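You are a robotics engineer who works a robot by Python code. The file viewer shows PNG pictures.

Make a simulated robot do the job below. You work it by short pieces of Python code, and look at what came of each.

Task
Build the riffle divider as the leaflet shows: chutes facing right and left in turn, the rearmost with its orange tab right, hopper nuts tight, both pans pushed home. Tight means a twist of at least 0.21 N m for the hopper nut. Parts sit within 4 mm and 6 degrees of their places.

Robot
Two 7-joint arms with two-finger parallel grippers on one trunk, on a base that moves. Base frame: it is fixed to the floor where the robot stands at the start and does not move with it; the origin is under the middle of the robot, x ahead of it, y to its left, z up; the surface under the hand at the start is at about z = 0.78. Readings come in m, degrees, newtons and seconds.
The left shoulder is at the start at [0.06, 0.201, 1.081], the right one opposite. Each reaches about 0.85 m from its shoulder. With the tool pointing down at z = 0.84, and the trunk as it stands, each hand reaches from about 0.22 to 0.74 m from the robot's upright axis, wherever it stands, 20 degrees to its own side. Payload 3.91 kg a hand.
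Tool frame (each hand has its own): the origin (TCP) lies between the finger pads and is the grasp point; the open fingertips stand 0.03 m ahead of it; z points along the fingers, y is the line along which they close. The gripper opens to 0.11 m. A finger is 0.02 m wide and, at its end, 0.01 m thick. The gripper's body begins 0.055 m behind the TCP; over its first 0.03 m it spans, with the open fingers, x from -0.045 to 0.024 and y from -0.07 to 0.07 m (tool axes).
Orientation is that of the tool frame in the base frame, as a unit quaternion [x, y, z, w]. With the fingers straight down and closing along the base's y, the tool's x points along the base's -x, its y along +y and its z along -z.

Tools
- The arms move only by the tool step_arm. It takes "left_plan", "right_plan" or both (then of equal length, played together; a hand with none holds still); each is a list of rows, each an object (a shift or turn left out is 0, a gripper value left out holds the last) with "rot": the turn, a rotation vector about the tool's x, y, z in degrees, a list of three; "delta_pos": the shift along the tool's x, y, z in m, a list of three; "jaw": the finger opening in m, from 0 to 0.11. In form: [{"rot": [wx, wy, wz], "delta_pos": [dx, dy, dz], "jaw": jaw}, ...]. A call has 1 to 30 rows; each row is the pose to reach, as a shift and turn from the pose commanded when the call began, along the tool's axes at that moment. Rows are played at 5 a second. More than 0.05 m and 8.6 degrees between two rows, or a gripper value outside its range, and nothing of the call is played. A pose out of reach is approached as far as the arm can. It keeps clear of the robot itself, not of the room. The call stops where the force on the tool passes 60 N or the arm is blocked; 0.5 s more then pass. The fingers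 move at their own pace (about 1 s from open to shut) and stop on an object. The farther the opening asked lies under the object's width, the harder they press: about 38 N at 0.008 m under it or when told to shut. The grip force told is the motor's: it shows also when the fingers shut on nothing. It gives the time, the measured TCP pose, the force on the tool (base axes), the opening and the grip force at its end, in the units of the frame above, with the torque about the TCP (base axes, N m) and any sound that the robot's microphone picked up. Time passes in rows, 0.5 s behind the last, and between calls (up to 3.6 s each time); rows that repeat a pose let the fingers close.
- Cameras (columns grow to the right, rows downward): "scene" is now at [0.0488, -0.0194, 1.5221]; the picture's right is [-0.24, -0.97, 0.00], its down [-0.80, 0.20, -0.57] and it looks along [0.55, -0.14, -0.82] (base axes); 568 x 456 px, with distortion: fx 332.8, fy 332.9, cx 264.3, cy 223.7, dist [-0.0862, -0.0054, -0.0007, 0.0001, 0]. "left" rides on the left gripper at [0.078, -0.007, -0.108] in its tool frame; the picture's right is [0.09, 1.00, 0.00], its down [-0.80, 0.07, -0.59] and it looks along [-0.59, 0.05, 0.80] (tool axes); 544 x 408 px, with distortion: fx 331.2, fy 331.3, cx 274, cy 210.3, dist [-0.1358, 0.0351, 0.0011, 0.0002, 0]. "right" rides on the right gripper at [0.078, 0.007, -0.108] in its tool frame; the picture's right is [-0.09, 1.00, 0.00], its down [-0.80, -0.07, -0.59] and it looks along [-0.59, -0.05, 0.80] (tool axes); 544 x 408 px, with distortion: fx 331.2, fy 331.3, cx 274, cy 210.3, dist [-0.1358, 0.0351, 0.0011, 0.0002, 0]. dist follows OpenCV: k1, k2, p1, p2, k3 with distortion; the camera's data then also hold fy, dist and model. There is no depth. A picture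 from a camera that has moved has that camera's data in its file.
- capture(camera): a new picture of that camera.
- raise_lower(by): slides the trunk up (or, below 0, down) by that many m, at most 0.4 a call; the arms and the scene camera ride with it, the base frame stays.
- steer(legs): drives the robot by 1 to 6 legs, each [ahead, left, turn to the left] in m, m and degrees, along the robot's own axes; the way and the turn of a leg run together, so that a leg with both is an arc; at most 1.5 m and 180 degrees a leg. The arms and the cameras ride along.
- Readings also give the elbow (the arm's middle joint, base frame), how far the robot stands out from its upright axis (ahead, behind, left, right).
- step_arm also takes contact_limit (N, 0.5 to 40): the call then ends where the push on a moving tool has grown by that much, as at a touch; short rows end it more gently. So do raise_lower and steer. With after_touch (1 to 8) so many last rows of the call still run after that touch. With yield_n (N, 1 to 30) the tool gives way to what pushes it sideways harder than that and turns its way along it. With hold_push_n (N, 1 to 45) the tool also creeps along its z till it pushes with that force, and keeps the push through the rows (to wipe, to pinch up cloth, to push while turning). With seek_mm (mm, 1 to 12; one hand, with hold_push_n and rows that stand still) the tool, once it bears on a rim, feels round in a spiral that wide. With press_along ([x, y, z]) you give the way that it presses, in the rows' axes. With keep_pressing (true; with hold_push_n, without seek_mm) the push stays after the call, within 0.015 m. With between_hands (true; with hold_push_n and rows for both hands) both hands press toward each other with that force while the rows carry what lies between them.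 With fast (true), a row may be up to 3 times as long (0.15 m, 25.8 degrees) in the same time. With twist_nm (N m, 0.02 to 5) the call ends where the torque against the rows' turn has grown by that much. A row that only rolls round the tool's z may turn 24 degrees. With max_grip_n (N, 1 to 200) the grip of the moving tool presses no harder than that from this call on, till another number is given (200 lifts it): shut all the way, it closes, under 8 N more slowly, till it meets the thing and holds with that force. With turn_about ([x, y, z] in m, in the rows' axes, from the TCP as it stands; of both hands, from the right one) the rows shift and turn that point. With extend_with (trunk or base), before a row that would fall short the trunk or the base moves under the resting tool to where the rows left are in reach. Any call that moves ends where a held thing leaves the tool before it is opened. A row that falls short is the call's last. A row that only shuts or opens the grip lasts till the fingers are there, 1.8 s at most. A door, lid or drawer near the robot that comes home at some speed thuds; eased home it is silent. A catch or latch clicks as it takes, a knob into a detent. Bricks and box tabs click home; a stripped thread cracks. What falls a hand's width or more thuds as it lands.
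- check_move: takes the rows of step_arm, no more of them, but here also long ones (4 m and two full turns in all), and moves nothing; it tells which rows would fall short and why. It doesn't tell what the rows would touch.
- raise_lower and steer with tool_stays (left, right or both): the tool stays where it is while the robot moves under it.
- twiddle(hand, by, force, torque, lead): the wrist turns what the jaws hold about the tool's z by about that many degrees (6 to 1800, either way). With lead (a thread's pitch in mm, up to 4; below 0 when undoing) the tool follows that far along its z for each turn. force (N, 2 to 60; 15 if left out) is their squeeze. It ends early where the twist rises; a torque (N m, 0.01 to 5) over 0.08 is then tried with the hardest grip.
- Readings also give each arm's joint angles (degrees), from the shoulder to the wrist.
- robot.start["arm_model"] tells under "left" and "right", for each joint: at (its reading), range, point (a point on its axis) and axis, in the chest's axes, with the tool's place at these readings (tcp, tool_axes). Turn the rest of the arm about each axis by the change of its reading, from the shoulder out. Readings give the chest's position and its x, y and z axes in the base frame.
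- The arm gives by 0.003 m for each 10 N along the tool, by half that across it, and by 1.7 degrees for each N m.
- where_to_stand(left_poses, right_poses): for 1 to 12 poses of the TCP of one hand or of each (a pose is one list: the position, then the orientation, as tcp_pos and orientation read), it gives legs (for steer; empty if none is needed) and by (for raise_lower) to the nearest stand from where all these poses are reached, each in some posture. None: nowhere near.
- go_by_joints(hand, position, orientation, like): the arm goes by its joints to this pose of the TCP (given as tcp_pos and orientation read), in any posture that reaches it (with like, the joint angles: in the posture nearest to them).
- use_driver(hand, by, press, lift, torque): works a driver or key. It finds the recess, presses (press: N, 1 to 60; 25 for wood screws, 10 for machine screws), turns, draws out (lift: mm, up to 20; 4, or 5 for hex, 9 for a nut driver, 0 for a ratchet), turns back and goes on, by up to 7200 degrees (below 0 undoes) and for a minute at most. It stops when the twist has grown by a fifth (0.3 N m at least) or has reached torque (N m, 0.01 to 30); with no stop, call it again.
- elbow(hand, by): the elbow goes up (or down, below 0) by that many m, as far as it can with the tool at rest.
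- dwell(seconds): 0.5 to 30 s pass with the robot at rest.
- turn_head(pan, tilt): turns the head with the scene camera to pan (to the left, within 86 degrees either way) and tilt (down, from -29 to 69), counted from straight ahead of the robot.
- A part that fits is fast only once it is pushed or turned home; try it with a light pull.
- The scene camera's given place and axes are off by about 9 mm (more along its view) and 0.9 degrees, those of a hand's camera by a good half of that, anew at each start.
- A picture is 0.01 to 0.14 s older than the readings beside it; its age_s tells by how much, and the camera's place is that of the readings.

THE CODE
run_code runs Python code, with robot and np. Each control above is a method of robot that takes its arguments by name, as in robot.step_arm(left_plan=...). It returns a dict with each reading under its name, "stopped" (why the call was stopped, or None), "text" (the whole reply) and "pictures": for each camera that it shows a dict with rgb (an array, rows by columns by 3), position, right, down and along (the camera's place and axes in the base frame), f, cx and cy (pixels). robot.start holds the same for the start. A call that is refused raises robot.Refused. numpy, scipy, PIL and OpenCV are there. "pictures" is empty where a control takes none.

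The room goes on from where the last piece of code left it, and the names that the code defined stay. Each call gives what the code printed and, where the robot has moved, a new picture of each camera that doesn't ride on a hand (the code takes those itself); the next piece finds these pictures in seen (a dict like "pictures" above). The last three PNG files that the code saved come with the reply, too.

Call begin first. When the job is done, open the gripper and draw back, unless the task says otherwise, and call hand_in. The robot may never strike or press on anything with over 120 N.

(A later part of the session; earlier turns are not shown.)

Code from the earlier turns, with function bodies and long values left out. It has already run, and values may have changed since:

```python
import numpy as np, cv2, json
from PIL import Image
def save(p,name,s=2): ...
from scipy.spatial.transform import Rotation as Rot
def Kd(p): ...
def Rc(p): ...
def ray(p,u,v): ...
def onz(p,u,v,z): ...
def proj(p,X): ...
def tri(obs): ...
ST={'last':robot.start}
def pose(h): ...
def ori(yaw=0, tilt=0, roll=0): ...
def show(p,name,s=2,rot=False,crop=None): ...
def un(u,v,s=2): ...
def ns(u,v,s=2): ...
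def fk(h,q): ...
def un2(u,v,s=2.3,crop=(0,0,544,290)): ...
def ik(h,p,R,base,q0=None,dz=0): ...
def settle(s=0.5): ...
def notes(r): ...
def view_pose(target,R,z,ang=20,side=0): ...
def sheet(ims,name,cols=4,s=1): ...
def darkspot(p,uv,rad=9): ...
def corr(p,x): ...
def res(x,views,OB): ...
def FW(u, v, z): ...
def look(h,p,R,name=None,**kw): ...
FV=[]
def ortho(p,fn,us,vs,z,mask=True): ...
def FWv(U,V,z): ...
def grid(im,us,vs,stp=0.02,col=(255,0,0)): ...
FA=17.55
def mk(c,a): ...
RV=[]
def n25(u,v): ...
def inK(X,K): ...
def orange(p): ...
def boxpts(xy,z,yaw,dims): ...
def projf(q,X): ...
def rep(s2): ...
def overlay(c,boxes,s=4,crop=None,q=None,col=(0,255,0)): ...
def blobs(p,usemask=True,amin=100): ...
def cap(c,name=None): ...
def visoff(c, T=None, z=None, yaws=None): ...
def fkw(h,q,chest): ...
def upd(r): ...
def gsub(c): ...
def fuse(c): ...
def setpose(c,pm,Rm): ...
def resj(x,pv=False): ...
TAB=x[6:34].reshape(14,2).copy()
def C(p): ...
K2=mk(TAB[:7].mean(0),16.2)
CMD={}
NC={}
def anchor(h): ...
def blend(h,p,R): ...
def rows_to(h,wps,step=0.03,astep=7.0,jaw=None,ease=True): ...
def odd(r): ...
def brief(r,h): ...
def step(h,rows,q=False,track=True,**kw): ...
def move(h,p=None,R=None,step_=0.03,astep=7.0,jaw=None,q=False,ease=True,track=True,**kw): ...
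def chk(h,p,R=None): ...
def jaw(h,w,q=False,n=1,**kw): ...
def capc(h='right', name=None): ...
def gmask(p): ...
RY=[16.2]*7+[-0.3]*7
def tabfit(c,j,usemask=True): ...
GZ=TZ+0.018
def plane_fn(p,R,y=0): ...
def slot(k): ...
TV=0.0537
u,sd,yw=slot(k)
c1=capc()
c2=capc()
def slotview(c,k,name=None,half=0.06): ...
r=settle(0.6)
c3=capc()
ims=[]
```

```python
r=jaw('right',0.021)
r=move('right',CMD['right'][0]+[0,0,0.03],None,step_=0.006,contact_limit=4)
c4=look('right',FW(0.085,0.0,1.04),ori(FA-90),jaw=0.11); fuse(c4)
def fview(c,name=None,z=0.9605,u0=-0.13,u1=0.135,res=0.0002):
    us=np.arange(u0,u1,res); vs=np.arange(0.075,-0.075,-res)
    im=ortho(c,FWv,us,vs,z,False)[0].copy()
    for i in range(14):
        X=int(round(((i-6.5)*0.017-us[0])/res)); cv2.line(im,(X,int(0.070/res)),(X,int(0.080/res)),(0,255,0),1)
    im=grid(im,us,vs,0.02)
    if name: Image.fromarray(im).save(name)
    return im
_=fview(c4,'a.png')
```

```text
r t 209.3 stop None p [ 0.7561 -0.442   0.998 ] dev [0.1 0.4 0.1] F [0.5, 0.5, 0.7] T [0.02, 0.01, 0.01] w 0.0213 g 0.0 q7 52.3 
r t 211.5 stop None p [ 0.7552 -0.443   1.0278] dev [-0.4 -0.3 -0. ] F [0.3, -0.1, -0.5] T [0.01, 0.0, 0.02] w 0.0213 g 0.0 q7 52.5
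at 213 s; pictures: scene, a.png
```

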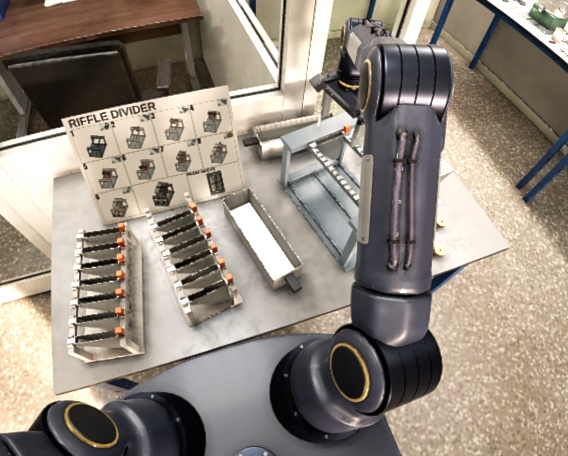

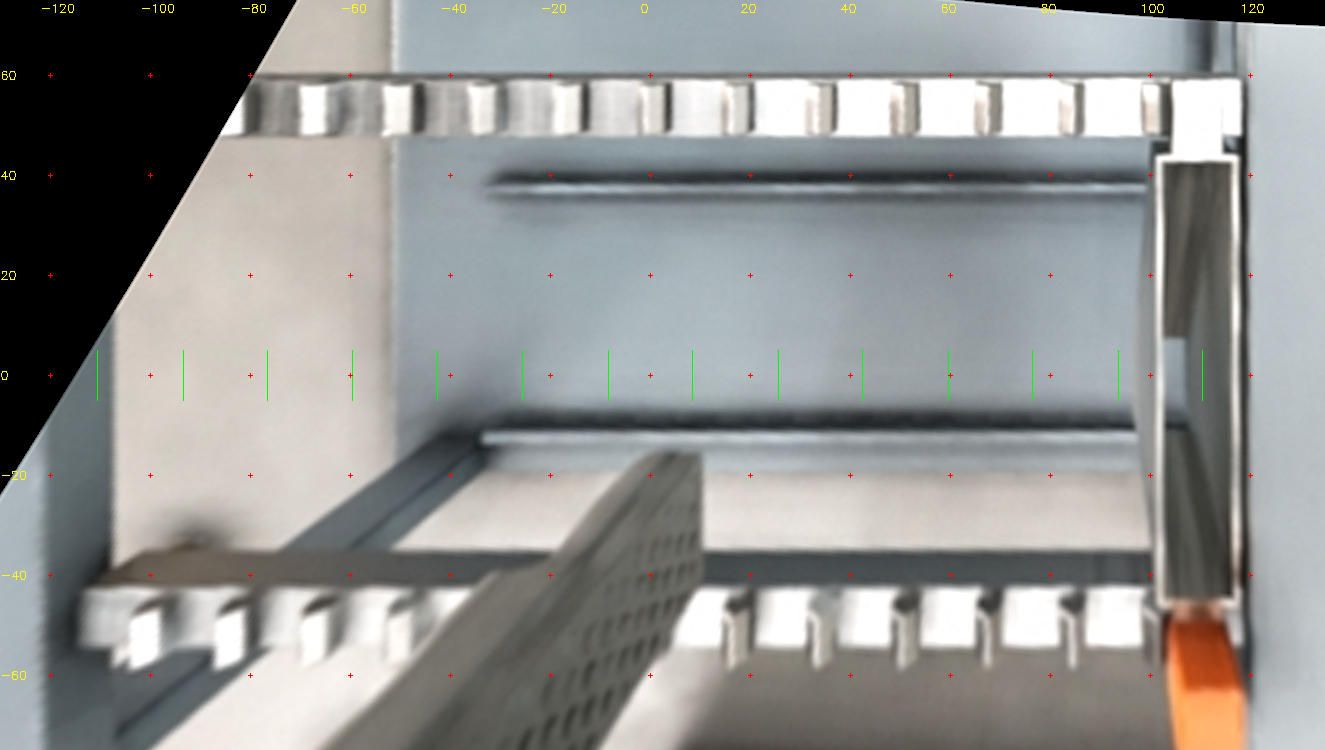

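```python
TV=0.0524; CZ=1.12
def ok(r,what):
    if r['stopped'] or r.get('reanchored'): raise RuntimeError(what+': '+str(r['stopped'])+str(odd(r)))
    return r
def via_turn(h,p,yaw0,yaw1,**kw):
    # straight way with a yaw that may turn more than 180 degrees
    p0=CMD[h][0]; p=np.array(p,float); m=max(np.linalg.norm(p-p0)/kw.get('step_',0.03),abs(yaw1-yaw0)/kw.get('astep',7.5))
    w=np.r_[0.35,0.7,np.ones(max(0,int(np.ceil(m-2.1)))),0.7,0.35]; ts=np.cumsum(w)/w.sum()
    n=int(np.ceil(max(len(ts)/30,abs(yaw1-yaw0)/170)))
    if n>1:
        for i in range(1,n+1): r=via_turn(h,p0+(p-p0)*i/n,yaw0+(yaw1-yaw0)*(i-1)/n,yaw0+(yaw1-yaw0)*i/n,**kw)
        return r
    rows=rows_to(h,[(p0+(p-p0)*t,ori(yaw0+(yaw1-yaw0)*t)) for t in ts],1,90,kw.get('jaw'),False)
    return ok(step(h,rows,q=True),'via')
def curyaw(h):
    y=CMD[h][1].apply([0,1,0]); return np.degrees(np.arctan2(-y[0],y[1]))
def pick(j):
    h='right'; yw=RY[j]-90
    if CMD[h][0][2]<1.035: ok(move(h,np.r_[CMD[h][0][:2],1.04],None,q=True),'up')
    via_turn(h,np.r_[TAB[j],1.04],curyaw(h),yw,jaw=0.036,step_=0.04,astep=8)
    ok(move(h,np.r_[TAB[j],0.95],ori(yw),step_=0.025,q=True),'pre'); settle(0.5)
    c=capc(); t,e=tabfit(c,j,False); d=(t-TAB[j])*1000
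    if np.linalg.norm(d)>4.5 or e>1.0: show(c,'err.png'); raise RuntimeError('tab fit %s %s'%(d,e))
    ok(move(h,np.r_[t,GZ],None,step_=0.005,jaw=0.028,contact_limit=5,track=False,q=True),'down')
    c=capc(); t2,e2=tabfit(c,j,False); d2=(t2-t)*1000
    if e2<1.0 and 0.7<np.linalg.norm(d2)<3: ok(move(h,np.r_[t2,GZ],None,contact_limit=5,track=False,q=True),'trim')
    r=jaw(h,0.0,q=True,max_grip_n=38); F=r['right_wrist_force']; w=r['right_width']
    print('pick',j,'off',d.round(1),round(e,2),d2.round(1),round(e2,2),'F',F,'w',w)
    if not 0.0100<w<0.0128: raise RuntimeError('width')
    ok(move(h,CMD[h][0]+[0,0,0.015],None,step_=0.005,contact_limit=10,track=False,q=True),'lift')
    ok(move(h,np.r_[CMD[h][0][:2],1.04],None,step_=0.02,q=True),'lift2')
def rimfit(c):
    # rim of the held chute in the tool frame: centre y at x=0.02 and 0.06, end wall x, outlet edge
    p,R=c['est']; xs=np.arange(0.0,0.068,0.0002); ys=np.arange(-0.014,0.014,0.0001)
    def fn(U,V,z):
        X=R.apply(np.stack([U.ravel(),V.ravel(),np.full(U.size,0.038)],1))+p
        return X[:,0].reshape(U.shape),X[:,1].reshape(U.shape),X[:,2].reshape(U.shape)
    g=ortho(c,fn,xs,ys,0,False)[0].astype(float).mean(2)
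    from scipy.ndimage import gaussian_filter1d as gf
    out=[]
    for a,b in[(0.018,0.034),(0.050,0.066)]:
        pr=g[:,(xs>a)&(xs<b)].mean(1); pr=gf(pr,2)-gf(pr,10)
        sc=[(pr[i]+pr[i+W],i,W) for W in range(138,156) for i in range(0,len(ys)-W)]
        _,i,W=max(sc); out.append((ys[i]+W*0.00005,W*0.0001))
    yaw=np.degrees((out[1][0]-out[0][0])/0.032)
    return out[0][0],out[1][0],yaw,out[1][1]
def railfit(c,k):
    u,sd,yw=slot(k)
    from scipy.ndimage import gaussian_filter1d as gf
    lo=max(u-0.071,-0.117); hi=u-0.024
    if hi-lo<0.006: return None,None
    us=np.arange(lo,hi,0.0002); vs=np.arange(0.040,0.056,0.0001)
    g=ortho(c,FWv,us,vs*sd,0.955,False)[0].astype(float).mean(2)
    pr=gf(np.percentile(g,70,axis=1),3,order=1); m=(vs>0.0425)&(vs<0.0505); dv=vs[m][pr[m].argmax()]-0.0465
    n=int((hi-max(u-0.078,-0.1105))/0.017)
    if n<1: return None,dv*sd
    us=np.arange(hi-n*0.017,hi,0.0002); zs=np.arange(0.9558,0.9595,0.0003)
    g=ortho(c,lambda U,Z,z:FWv(U,np.full(U.shape,sd*(0.0475+dv)),Z),us,zs,0,False)[0].astype(float).mean(2).mean(0)
    d=np.clip(np.percentile(g,70)-g,0,None); du=np.angle((d*np.exp(2j*np.pi*us/0.017)).sum())/2/np.pi*0.017
    return du,dv*sd
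print(rimfit(c2),railfit(c2,0),railfit(c3,0))
def bring(k):
    h='right'; u,sd,yw=slot(k); off=min(0.02,max(0.0,(u+0.1105)*0.5))
    p=CMD[h][0]; tgt=FW(u-off,sd*(TV-0.007),CZ)
    if k==0 or k==2: tgt=FW(0.075-0.0,sd*(TV-0.007),CZ) if u-off>0.075 else tgt
    ok(move(h,np.r_[p[:2]+(tgt[:2]-p[:2])*0.12,CZ],None,step_=0.025,q=True),'rise')
    via_turn(h,tgt,curyaw(h),yw,step_=0.035,astep=8)
    ok(move(h,FW(u-off,sd*(TV-0.007),1.04),ori(yw),step_=0.01,contact_limit=4,q=True),'in')
    ok(move(h,FW(u-min(off,0.005),sd*(TV-0.001),1.02),ori(yw),step_=0.006,contact_limit=4,q=True),'near')
    r=settle(0.5); c=capc(); rf=rimfit(c); ra=railfit(c,k)
    print('slot',k,'rim',np.array(rf)*[1000,1000,1,1000],'rail',[None if a is None else round(a*1000,2) for a in ra],'fused-cmd',((inK(c['fused'][0],FWv)-inK(c['est'][0],FWv))*1000).round(1),'F',r['right_wrist_force'])
    return c,rf,ra
pick(5); c,rf,ra=bring(1); _=slotview(c,1,'b.png')
```

```text
(np.float64(-0.0003000000000000372), np.float64(-0.000500000000000036), np.float64(-0.35809862195676234), 0.0152) (np.float64(0.0005307216540636041), np.float64(0.00019999999999981838)) (np.float64(0.0017596147866922437), np.float64(0.0015999999999998585))
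pick 5 off [2.4 1.4] 0.39 [-1.   0.1] 0.53 F [-0.1, -0.3, 0.0] w 0.0112
slot 1 rim [-0.15   -0.      0.2686 15.4   ] rail [np.float64(2.3), np.float64(0.1)] fused-cmd [-1.  -0.7 -0.5] F [0.2, -0.2, -0.9]
at 240 s; pictures: scene, b.png
```

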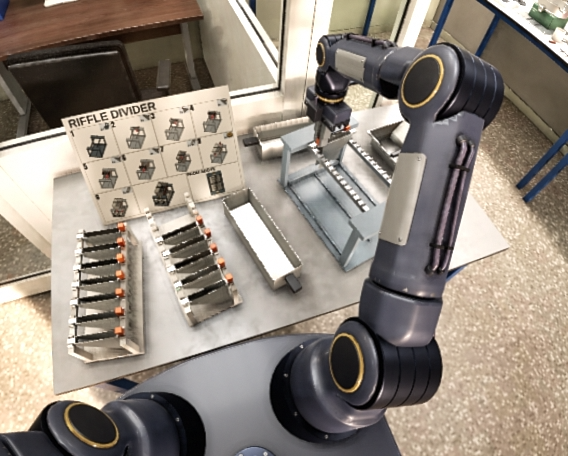

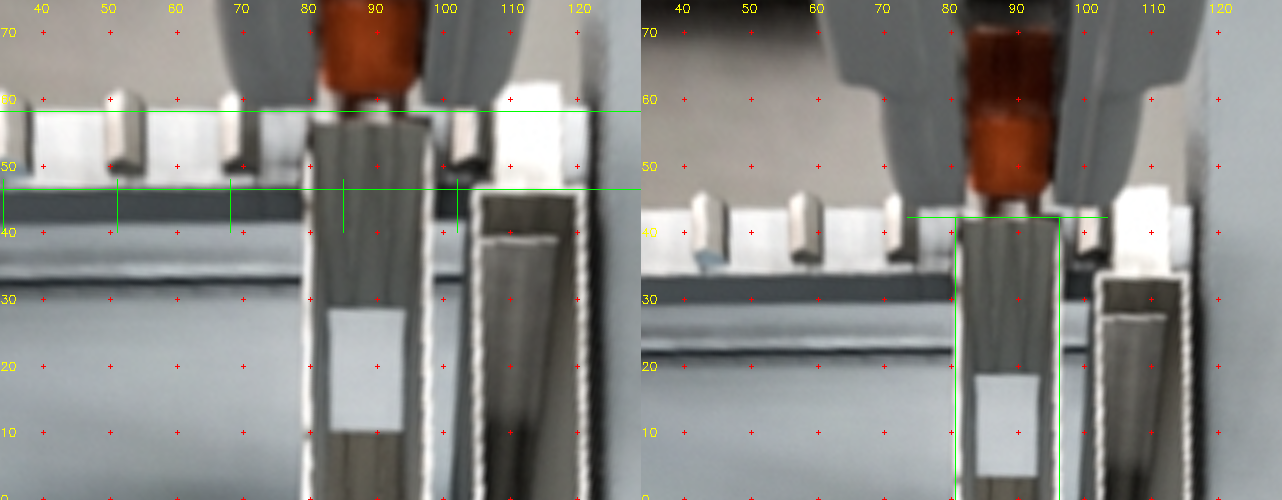

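```python
def seat(k,du,dv,dyaw=0):
    h='right'; u,sd,yw=slot(k); R=ori(yw+dyaw)
    ok(move(h,FW(u+du,sd*TV+dv,1.012),R,step_=0.004,contact_limit=5,track=False,q=True),'over')
    keep=CMD[h]; n=NC[h]
    r=step(h,rows_to(h,[(FW(u+du,sd*TV+dv,0.994),R)],0.002,7,None,False),q=True,contact_limit=3,track=False)
    z=pose(h)[0][2]
    # the command stays on the row's line: keep my x, y and turn
    if r.get('reanchored'): CMD[h]=(np.r_[keep[0][:2],z],keep[1]); NC[h]=3
    r2=settle(0.5); c=capc()
    print('seat',k,'z',z,pose(h)[0][2],'stopped',bool(r['stopped']),'F',r2['right_wrist_force'],'T',r2['right_torque'],'rim',np.array(rimfit(c))*[1000,1000,1,1000])
    return c,z
def release():
    h='right'; jaw(h,0.020,q=True)
    ok(move(h,CMD[h][0]+[0,0,0.022],None,step_=0.006,contact_limit=4,q=True),'off')
def step(h,rows,q=False,track=True,**kw):
    r=upd(robot.step_arm(**{h+'_plan':rows},**kw)); p0,R0_=CMD[h]; l=rows[-1]
    pn=p0+R0_.apply(l.get('delta_pos',[0,0,0])); Rn=R0_*Rot.from_rotvec(np.radians(l.get('rot',[0,0,0])))
    p,R=pose(h); moved=np.linalg.norm(pn-p0)>1e-4 or (Rn*R0_.inv()).magnitude()>1e-3
    if r['stopped'] or any('out of reach' in s_ for s_ in odd(r)) or np.linalg.norm(p-pn)>0.008 or any(k in kw for k in('yield_n','hold_push_n','turn_about')):
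        anchor(h); r['reanchored']=True
    else:
        CMD[h]=(pn,Rn)
        if moved and track: blend(h,p,R)
    if not q: brief(r,h)
    elif odd(r): print(odd(r))
    return r
c,z=seat(1,0.0013,0.0002); _=slotview(c,1,'b.png')
```

```text
seat 1 z 0.9965 0.9966 stopped True F [-2.0, -0.6, -1.2] T [0.01, 0.03, -0.03] rim [-0.1    -0.05    0.0895 15.3   ]
at 245 s; pictures: scene, b.png
```

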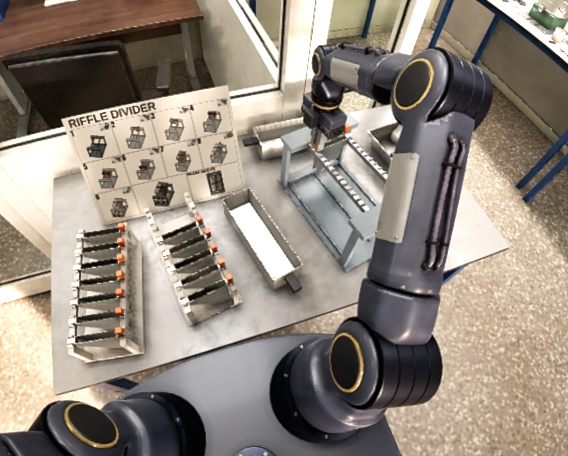

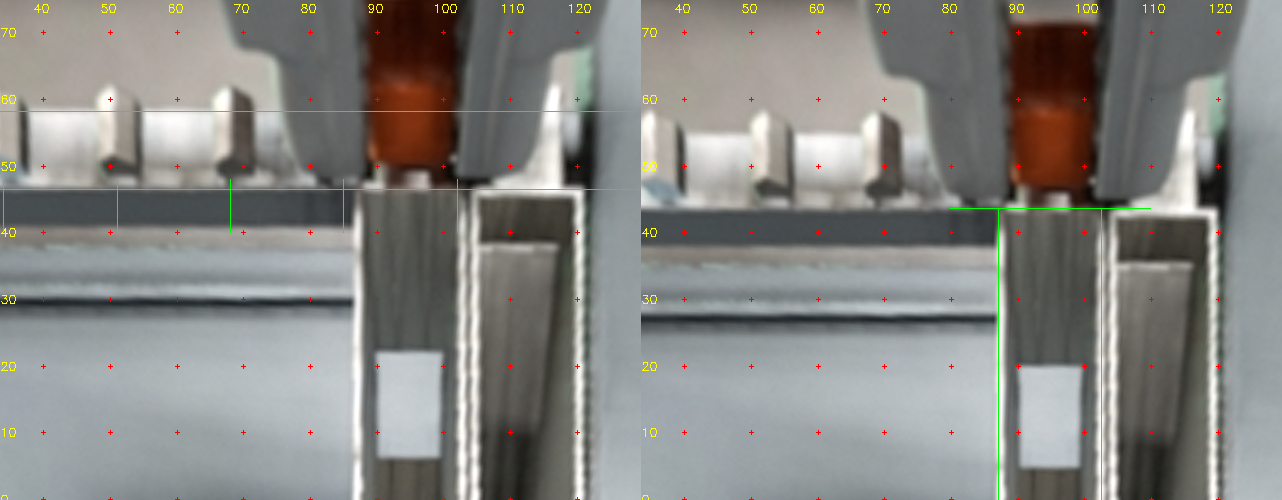

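```python
release()
c=look('right',FW(0.085,0.0,1.04),ori(FA+90),jaw=0.09); fuse(c); _=fview(c,'a.png',u0=0.0)
pick(4); c,rf,ra=bring(2); _=slotview(c,2,'b.png')
```

```text
pick 4 off [-0.5 -0.1] 0.37 [0. 1.] 0.5 F [-0.2, 0.6, -0.1] w 0.0111
slot 2 rim [-0.2    -0.15    0.0895 15.3   ] rail [np.float64(1.29), np.float64(0.5)] fused-cmd [-0.1 -0.9 -0.7] F [-0.6, -0.4, -0.2]
at 275 s; pictures: scene, a.png, b.png
```

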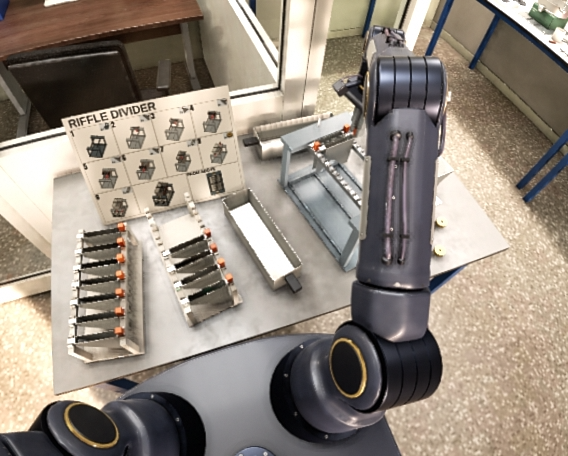

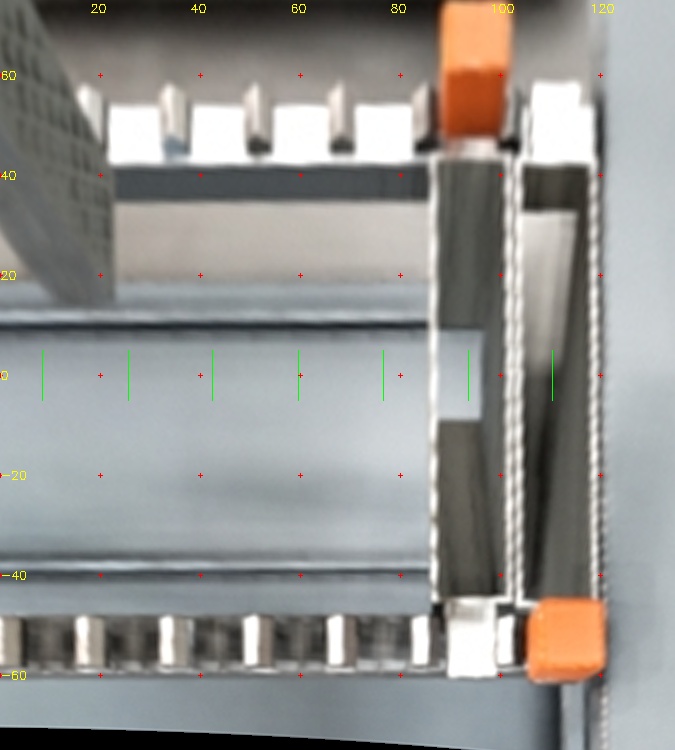

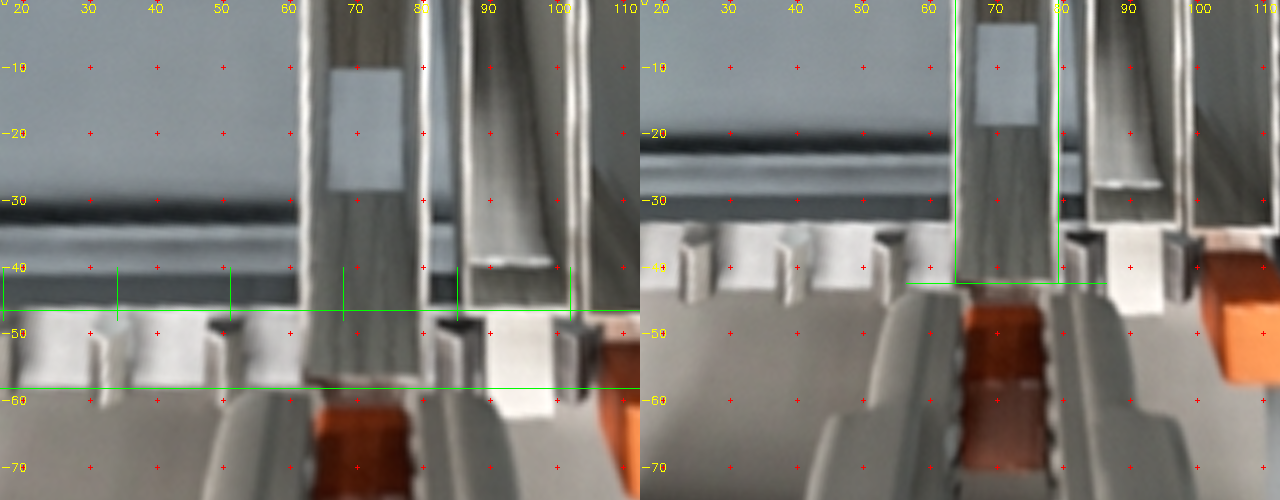

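```python
def offs(c,ra):
    f=inK(c['fused'][0],FWv)-inK(c['est'][0],FWv)
    du=-f[0] if ra[0] is None or abs(ra[0]-0.0014+f[0])>0.002 else 0.6*(ra[0]-0.0014)-0.4*f[0]
    dv=-f[1] if ra[1] is None or abs(ra[1]+f[1])>0.002 else 0.7*ra[1]-0.3*f[1]
    return float(np.clip(du,-0.002,0.002)),float(np.clip(dv,-0.002,0.002))
VIEWS={}
def finish(k,c,rf,ra):
    if abs(rf[2])>1.0 or abs(rf[0])>0.0008: raise RuntimeError('chute askew in the grip')
    du,dv=offs(c,ra); print('  offs',round(du*1000,1),round(dv*1000,1))
    c2_,z=seat(k,du,dv); VIEWS[k]=(c,c2_)
    F=ST['last']['right_wrist_force']
    if not 0.9945<z<0.9998 or np.hypot(F[0],F[1])>6: slotview(c2_,k,'err.png'); raise RuntimeError('seat doubtful')
    release()
finish(2,c,rf,ra)
for k,j in [(3,3),(4,2)]:
    pick(j); c,rf,ra=bring(k); finish(k,c,rf,ra)
sheet([slotview(VIEWS[k][1],k)[:,:640] for k in (2,3,4)],'b.png',3,0.8)
c=look('right',FW(0.06,0.0,1.04),ori(FA-90),jaw=0.11); fuse(c); _=fview(c,'a.png',u0=-0.02)
```

```text
offs -0.0 0.6
seat 2 z 0.9969 0.9969 stopped True F [0.0, -0.8, 0.5] T [-0.05, 0.01, 0.02] rim [-0.25 -0.25  0.   15.3 ]
pick 3 off [0.1 0.9] 0.35 [-1.6  0.7] 1.16 F [-2.1, 0.8, 0.2] w 0.0111
slot 3 rim [-0.25   -0.3    -0.0895 15.4   ] rail [np.float64(1.1), np.float64(0.5)] fused-cmd [-0.8 -0.2 -0.2] F [0.0, -0.4, -0.6]
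  offs 0.1 0.4
seat 3 z 0.9963 0.9963 stopped True F [-0.2, 2.1, -0.6] T [0.01, -0.05, 0.05] rim [-0.2 -0.2  0.  15.2]
pick 2 off [-1.1  1. ] 0.31 [-0.2  0.4] 0.5 F [-0.3, -0.3, 0.4] w 0.0111
slot 4 rim [-0.15  -0.05   0.179 15.1  ] rail [np.float64(1.71), np.float64(0.5)] fused-cmd [-0.  -0.5  0.1] F [0.7, 0.2, -0.1]
  offs 0.2 0.5
seat 4 z 0.9981 0.9981 stopped True F [-0.5, 0.7, -0.7] T [0.0, -0.02, -0.01] rim [-0.2    -0.25   -0.0895 15.1   ]
at 353 s; pictures: scene, b.png, a.png
```

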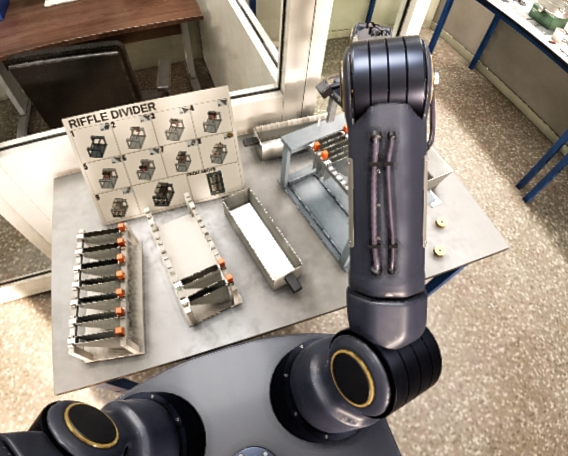

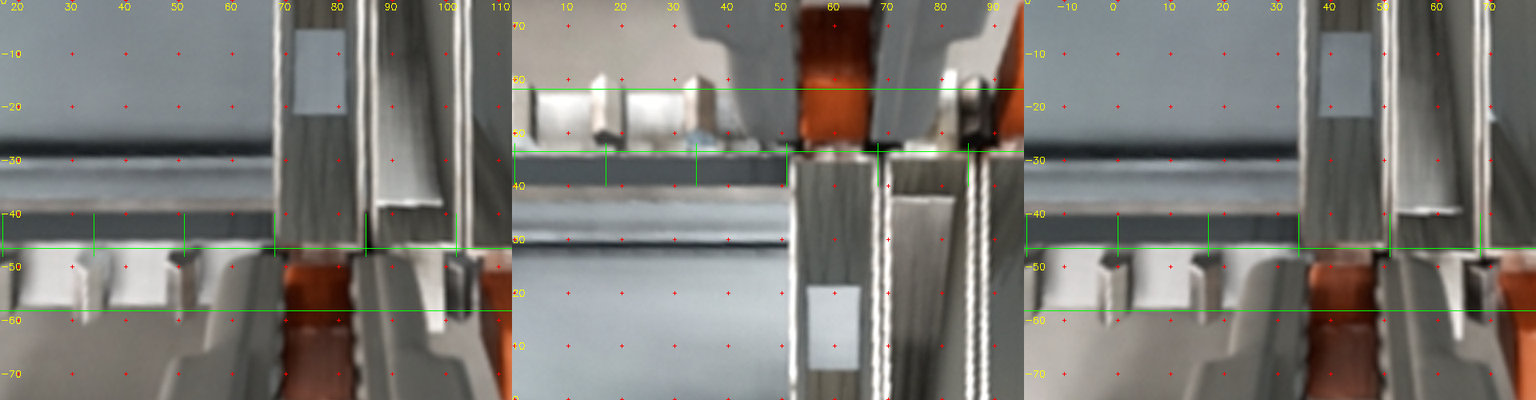

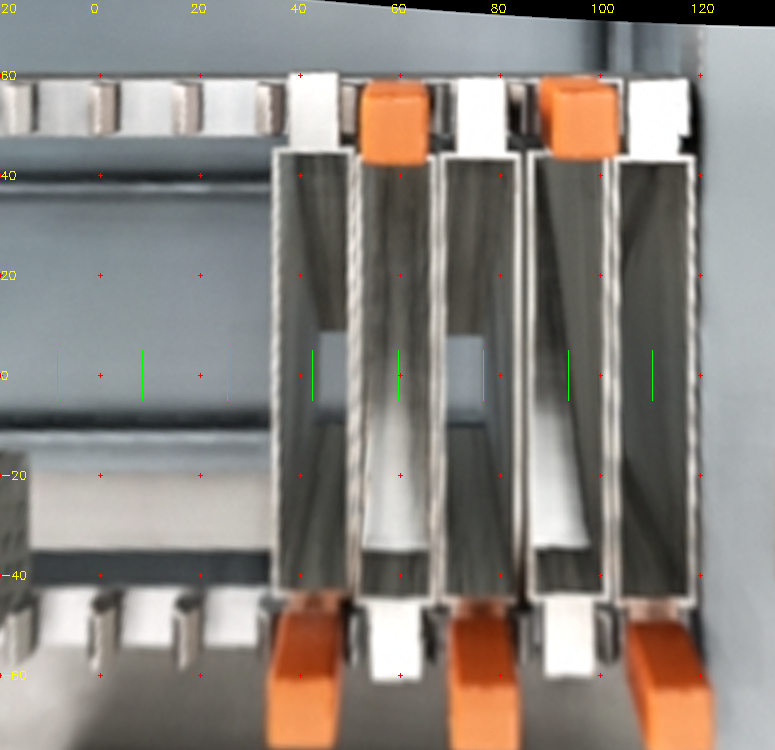

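```python
anchor('left'); r=move('left',[0.25,0.50,1.18],None)
for k,j in [(5,1),(6,0),(7,13)]:
    pick(j); c,rf,ra=bring(k); finish(k,c,rf,ra)
c=look('right',FW(0.02,0.0,1.04),ori(FA+90),jaw=0.11); fuse(c); _=fview(c,'a.png',u0=-0.06)
```

```text
l t 354.5 stop None p [0.2511 0.5001 1.1786] dev [ 0.5  0.  -0.7] F [0.2, 0.7, 0.5] T [-0.01, 0.01, 0.01] w 0.1098 g 0.1 q7 -84.8 
pick 1 off [-1.4  0.6] 0.76 [-0.5  0.6] 0.66 F [-0.3, -0.5, -0.6] w 0.0109
slot 5 rim [-0.1    -0.05    0.0895 15.3   ] rail [np.float64(0.73), np.float64(0.0)] fused-cmd [-0.2  0.5 -0.4] F [0.7, 0.1, -0.5]
  offs -0.3 -0.1
seat 5 z 0.9975 0.9976 stopped True F [0.2, 0.2, -0.8] T [0.04, 0.0, 0.02] rim [-0.15  -0.05   0.179 15.3  ]
pick 0 off [-0.3  0.6] 0.37 [ 0.3 -0.3] 0.48 F [-0.1, -1.3, 1.5] w 0.0111
slot 6 rim [-0.2    -0.25   -0.0895 15.3   ] rail [np.float64(1.03), np.float64(0.5)] fused-cmd [-0.1 -0.5 -0.4] F [1.1, -0.1, 0.3]
  offs -0.2 0.5
seat 6 z 0.9982 0.9982 stopped True F [-0.1, 0.6, -2.0] T [-0.03, -0.01, -0.01] rim [-0.3    -0.25    0.0895 15.3   ]
pick 13 off [-0.1  1.3] 0.42 [ 0.6 -0.2] 0.64 F [-0.4, 0.2, -0.3] w 0.0111
slot 7 rim [-0.2    -0.15    0.0895 15.3   ] rail [np.float64(0.63), np.float64(0.5)] fused-cmd [-0.1 -0.5 -1.4] F [-0.2, 0.5, -0.1]
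  offs -0.4 0.5
seat 7 z 0.9976 0.9977 stopped True F [0.9, 0.6, -0.5] T [0.01, 0.02, 0.02] rim [-0.2 -0.2  0.  15.2]
at 460 s; pictures: scene, a.png
```

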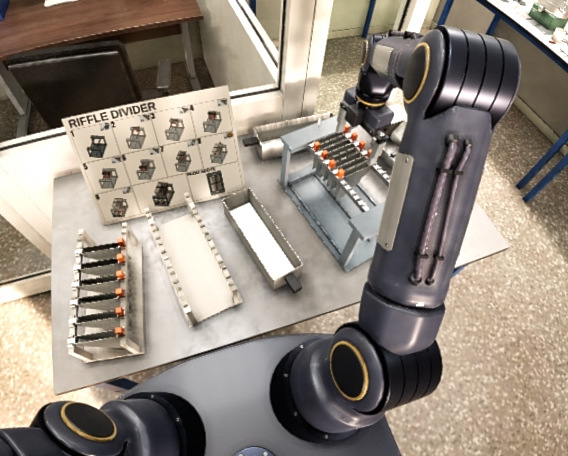

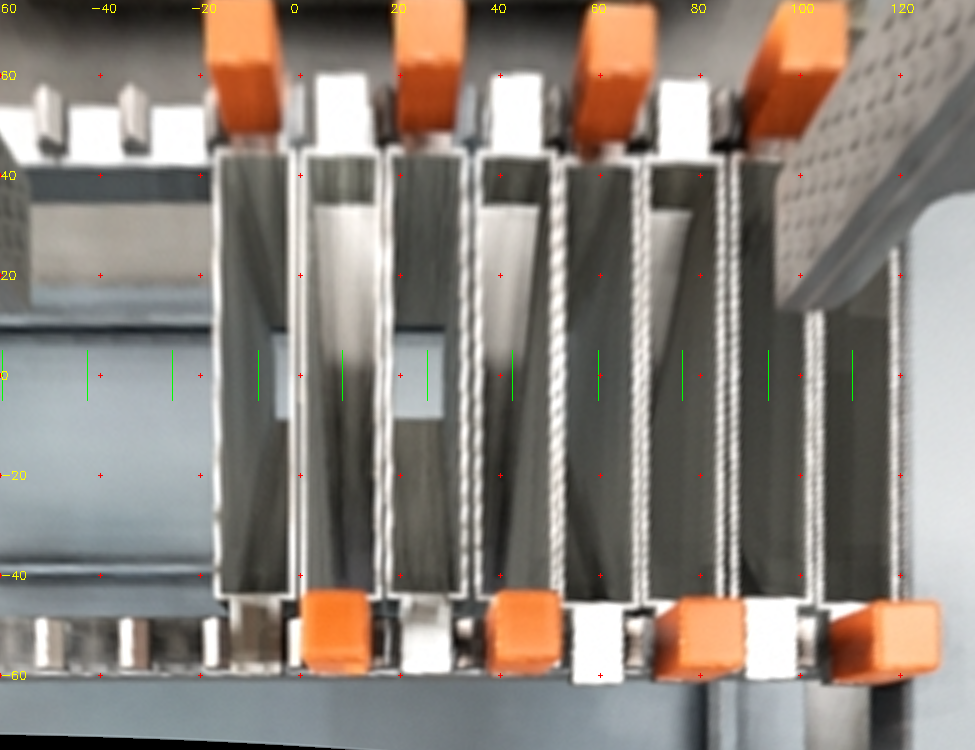

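```python
for k,j in [(8,12),(9,11),(10,10)]:
    pick(j); c,rf,ra=bring(k); finish(k,c,rf,ra)
c=look('right',FW(-0.04,0.0,1.04),ori(FA-90),jaw=0.11); fuse(c); _=fview(c,'a.png',u1=0.06)
```

```text
pick 12 off [0.  0.7] 0.43 [0.4 1.4] 1.33 F [-0.5, 0.1, -1.1] w 0.0111
slot 8 rim [-0.1 -0.1  0.  15.2] rail [np.float64(-0.53), np.float64(-0.8)] fused-cmd [ 1.  -1.2 -1.1] F [-0.5, -0.2, -0.8]
  offs -1.5 -0.2
seat 8 z 0.9982 0.9983 stopped True F [2.5, 0.7, -1.6] T [-0.01, -0.14, 0.02] rim [-0.2 -0.2  0.  15.2]
pick 11 off [-0.3  1.4] 0.73 [1.3 1.9] 0.95 F [0.1, 0.5, 0.5] w 0.0108
slot 9 rim [-0.25   -0.3    -0.0895 15.2   ] rail [np.float64(1.08), np.float64(-0.9)] fused-cmd [ 0.1  0.7 -0.2] F [0.6, 0.3, -1.8]
  offs -0.2 -0.8
seat 9 z 0.9978 0.9979 stopped True F [1.0, 0.0, -0.2] T [0.02, 0.0, 0.02] rim [-0.25 -0.25  0.   15.1 ]
pick 10 off [0.1 1.5] 0.73 [-1.   1.1] 1.21 F [-0.7, -0.5, 0.3] w 0.0108
slot 10 rim [-0.25 -0.25  0.   15.3 ] rail [np.float64(0.22), np.float64(-0.0)] fused-cmd [0.5 0.4 1.3] F [-0.3, 0.0, -0.8]
  offs -0.9 -0.1
seat 10 z 0.9982 0.9983 stopped True F [-0.9, -0.2, -0.3] T [-0.01, -0.04, -0.01] rim [-0.25   -0.3    -0.0895 15.2   ]
at 570 s; pictures: scene, a.png
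```

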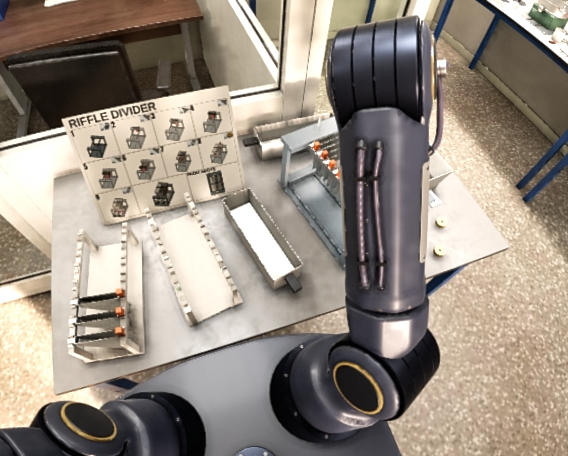

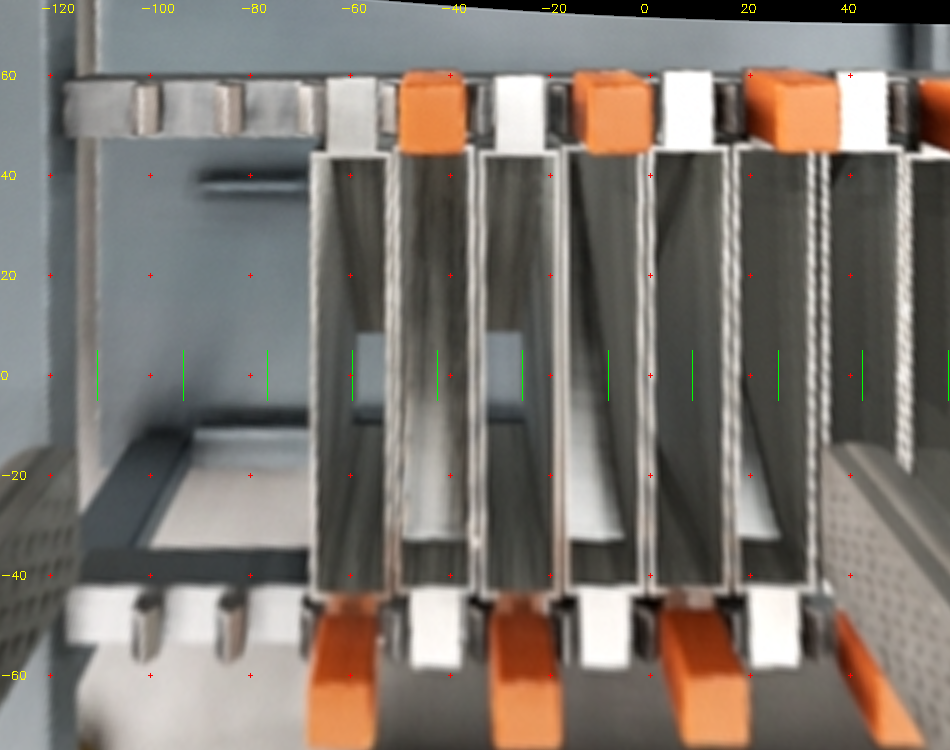

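```python
for k,j in [(11,9),(12,7)]:
    pick(j); c,rf,ra=bring(k); finish(k,c,rf,ra)
c=look('right',FW(-0.11,0.0,1.04),ori(FA+90),jaw=0.09); fuse(c); _=fview(c,'a.png',u0=-0.18,u1=-0.04,res=0.00015)
```

```text
pick 9 off [-1.1  2.1] 0.58 [0.1 1. ] 1.44 F [-0.2, 0.3, 0.7] w 0.0113
slot 11 rim [-0.2    -0.15    0.0895 15.3   ] rail [None, np.float64(-0.7)] fused-cmd [-1.2 -0.5  0.4] F [0.5, 0.2, -1.5]
  offs 1.2 -0.3
seat 11 z 0.9994 0.9995 stopped True F [0.2, -1.5, -0.3] T [-0.02, 0.04, 0.02] rim [-0.15 -0.15  0.   15.1 ]
pick 7 off [-0.6  2.1] 0.62 [ 0.1 -0.3] 0.68 F [0.1, -0.2, 0.8] w 0.0111
slot 12 rim [-0.2 -0.2  0.  15.4] rail [None, None] fused-cmd [ 0.6 -1.  -0.7] F [-0.1, -0.1, -0.2]
  offs -0.6 1.0
seat 12 z 0.9965 0.9966 stopped True F [-0.3, 0.8, -1.1] T [0.02, -0.01, -0.04] rim [-0.25 -0.25  0.   15.3 ]
at 647 s; pictures: scene, a.png
```

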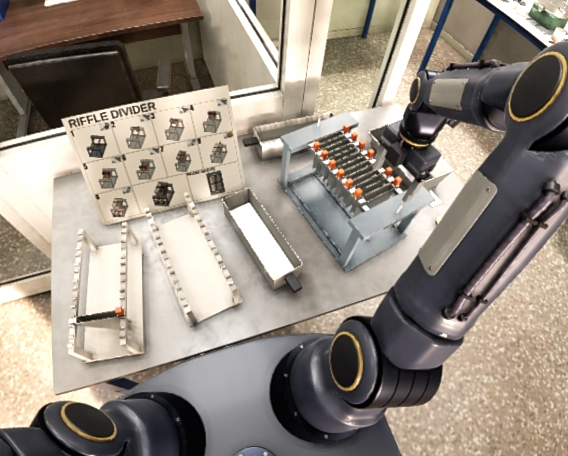

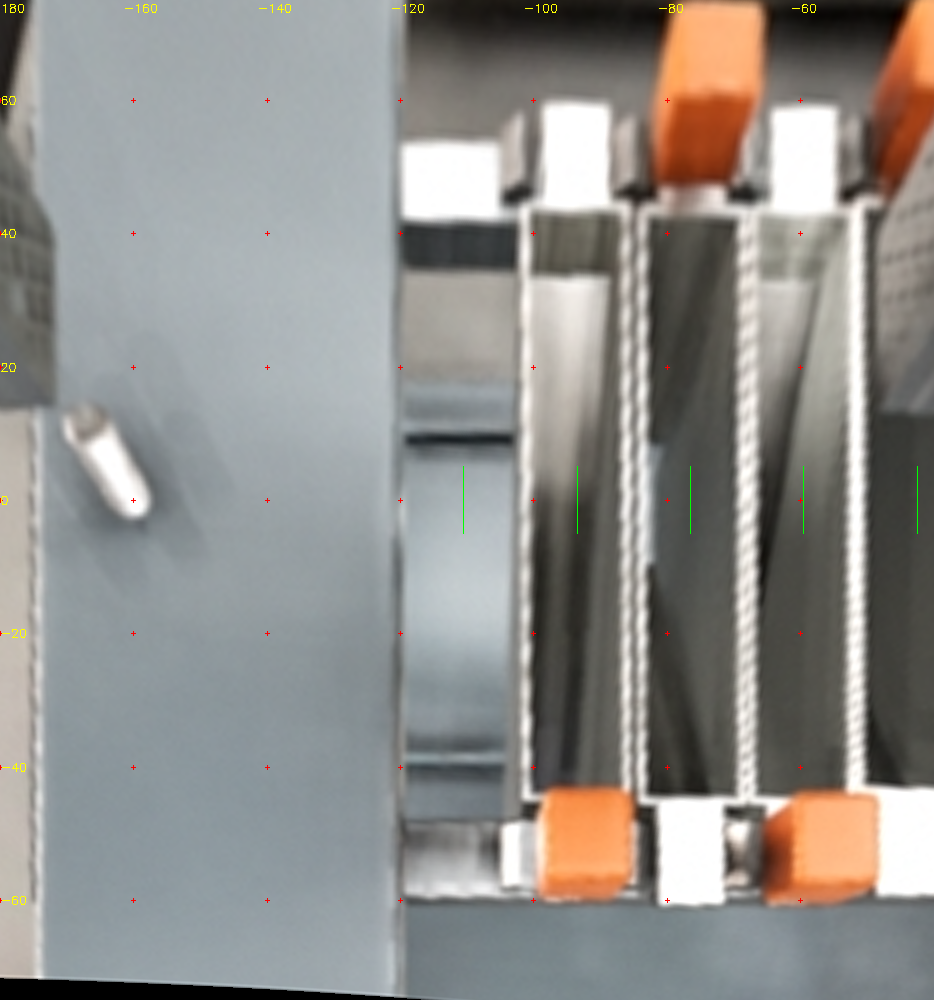

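```python
REF13=c
pick(8)
k=13; u,sd,yw=slot(k); h='right'
p=CMD[h][0]; tgt=FW(-0.1109,sd*(TV-0.006),CZ)
ok(move(h,np.r_[p[:2]+(tgt[:2]-p[:2])*0.12,CZ],None,step_=0.025,q=True),'rise')
via_turn(h,tgt,curyaw(h),yw,step_=0.035,astep=8)
ok(move(h,FW(-0.1109,sd*(TV-0.006),1.097),ori(yw),step_=0.006,contact_limit=3,q=True),'pre')
settle(0.6); c=capc(); print(np.array(rimfit(c))*[1000,1000,1,1000],(inK(c['fused'][0],FWv)-inK(c['est'][0],FWv))*1000)
def cmp13(c):
    us=np.arange(-0.18,-0.04,0.00012); vs=np.arange(0.062,0.0,-0.00012)
    a=grid(ortho(REF13,FWv,us,vs,0.9615,False)[0],us,vs,0.01); b=grid(ortho(c,FWv,us,vs,0.9615,False)[0],us,vs,0.01)
    d=grid(ortho(c,FWv,us,vs,c['est'][0][2]-0.126,False)[0],us,vs,0.01)
    sheet([a,b,d],'a.png',1)
    from scipy.ndimage import gaussian_filter1d as gf
    m=(vs>0.005)&(vs<0.035); pa=gf(ortho(REF13,FWv,us,vs,0.9605,False)[0][m].mean((0,2)),3); pb=gf(ortho(c,FWv,us,vs,0.9605,False)[0][m].mean((0,2)),3)
    for s0 in(-0.0843,-0.068,-0.0515):
        w=np.abs(us-s0)<0.004; f=lambda p:(us[w]*(np.clip(p[w]-p[w].min()-0.3*np.ptp(p[w]),0,None))).sum()/np.clip(p[w]-p[w].min()-0.3*np.ptp(p[w]),0,None).sum()
        print(round(f(pa)*1000,2),round(f(pb)*1000,2))
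cmp13(c)
```

```text
pick 8 off [0.4 1.9] 0.51 [-1.3 -0.6] 0.56 F [0.1, 0.0, 0.1] w 0.0111
[-0.1     0.05    0.2686 15.3   ] [0.2813 0.7602 0.7251]
-85.02 -84.51
-67.37 -67.87
-52.32 -51.75
at 675 s; pictures: scene, a.png
```

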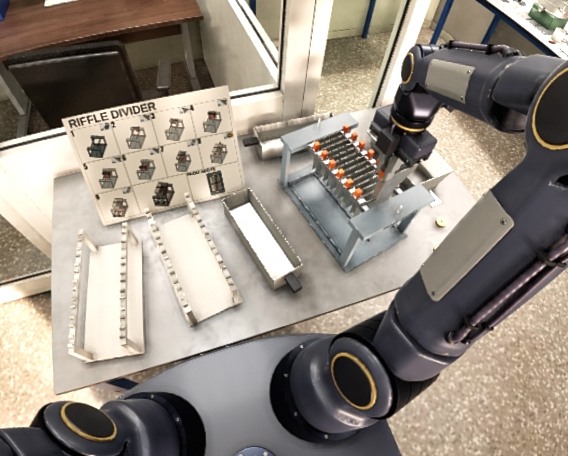

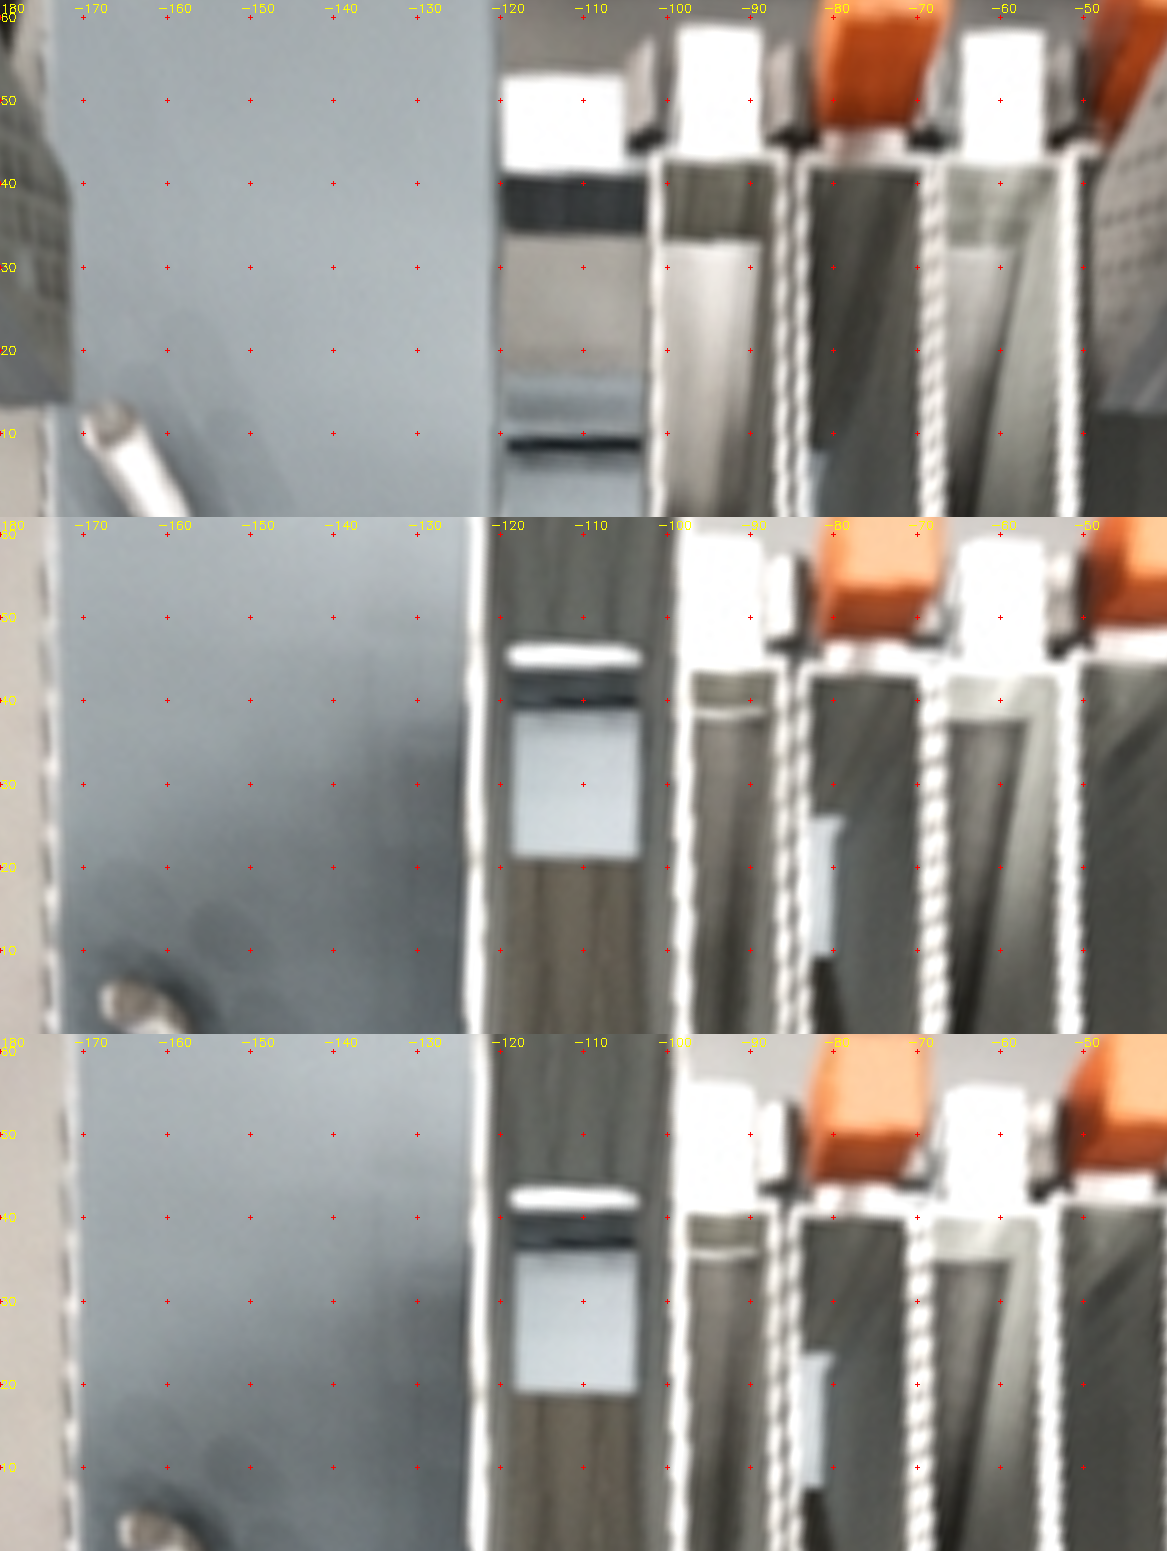

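```python
r=move(h,FW(-0.1108,sd*(TV-0.006),1.075),ori(yw),step_=0.002,contact_limit=3,track=False,ease=False)
if not r['stopped']:
    r=move(h,FW(-0.1108,sd*(TV-0.005),1.04),ori(yw),step_=0.004,contact_limit=3,track=False,ease=False)
if not r['stopped']:
    r=move(h,FW(-0.1108,sd*(TV-0.0008),1.02),ori(yw),step_=0.003,contact_limit=3,track=False,ease=False)
r=settle(0.5); print(r['right_wrist_force']); c=capc(); _=slotview(c,13,'b.png')
```

```text
r t 677.5 stop None p [ 0.5146 -0.4154  1.0761] dev [-0.5 -0.5  1.1] F [-0.3, -0.7, -0.7] T [0.02, -0.02, 0.0] w 0.0111 g 38.3 q7 -122.3 
r t 679.8 stop None p [ 0.5145 -0.4135  1.0376] dev [-0.3  0.5 -2.4] F [0.6, -0.8, -1.0] T [0.03, 0.0, -0.03] w 0.0111 g 38.0 q7 -124.1 
r t 681.6 stop None p [ 0.5126 -0.4106  1.0185] dev [-0.9 -0.6 -1.5] F [-0.7, 0.2, -0.8] T [0.06, 0.01, 0.0] w 0.0111 g 38.3 q7 -124.5 
[0.1, -0.9, -0.9]
at 682 s; pictures: scene, b.png
```

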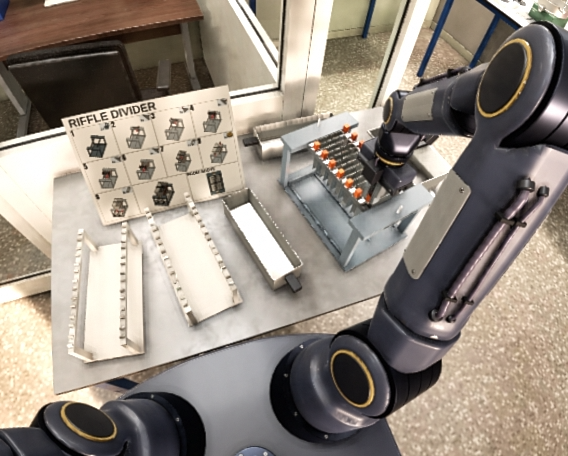

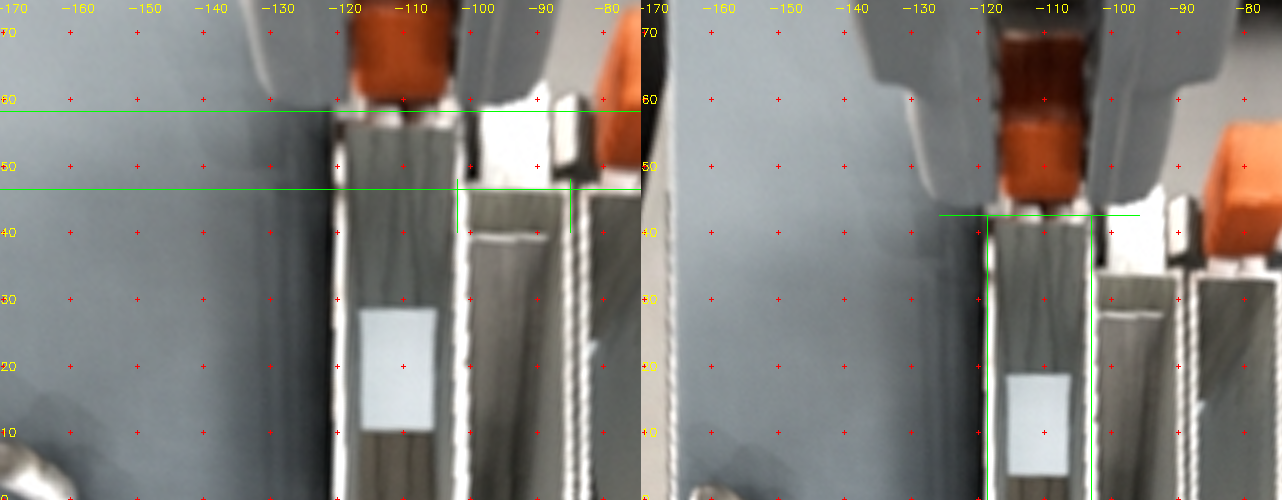

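```python
c2_,z=seat(13,-0.0001,0.0003)
F=ST['last']['right_wrist_force']
assert 0.9945<z<1.0 and np.hypot(F[0],F[1])<6
release()
CK=[]
for u_,yaw in [(-0.06,90),(0.06,90),(0.06,-90),(-0.06,-90)]:
    if yaw==-90 and len(CK)==2: via_turn('right',FW(u_,0,1.05),curyaw('right'),FA-90,jaw=0.11)
    c=look('right',FW(u_,0.0,1.05),ori(FA+yaw),jaw=0.11); fuse(c); CK.append(c)
sheet([fview(c,res=0.00034) for c in CK],'a.png',2)
```

```text
seat 13 z 0.9985 0.9985 stopped True F [-0.4, 0.2, -0.2] T [0.03, -0.03, 0.0] rim [-0.2   -0.1    0.179 15.2  ]
at 704 s; pictures: scene, a.png
```

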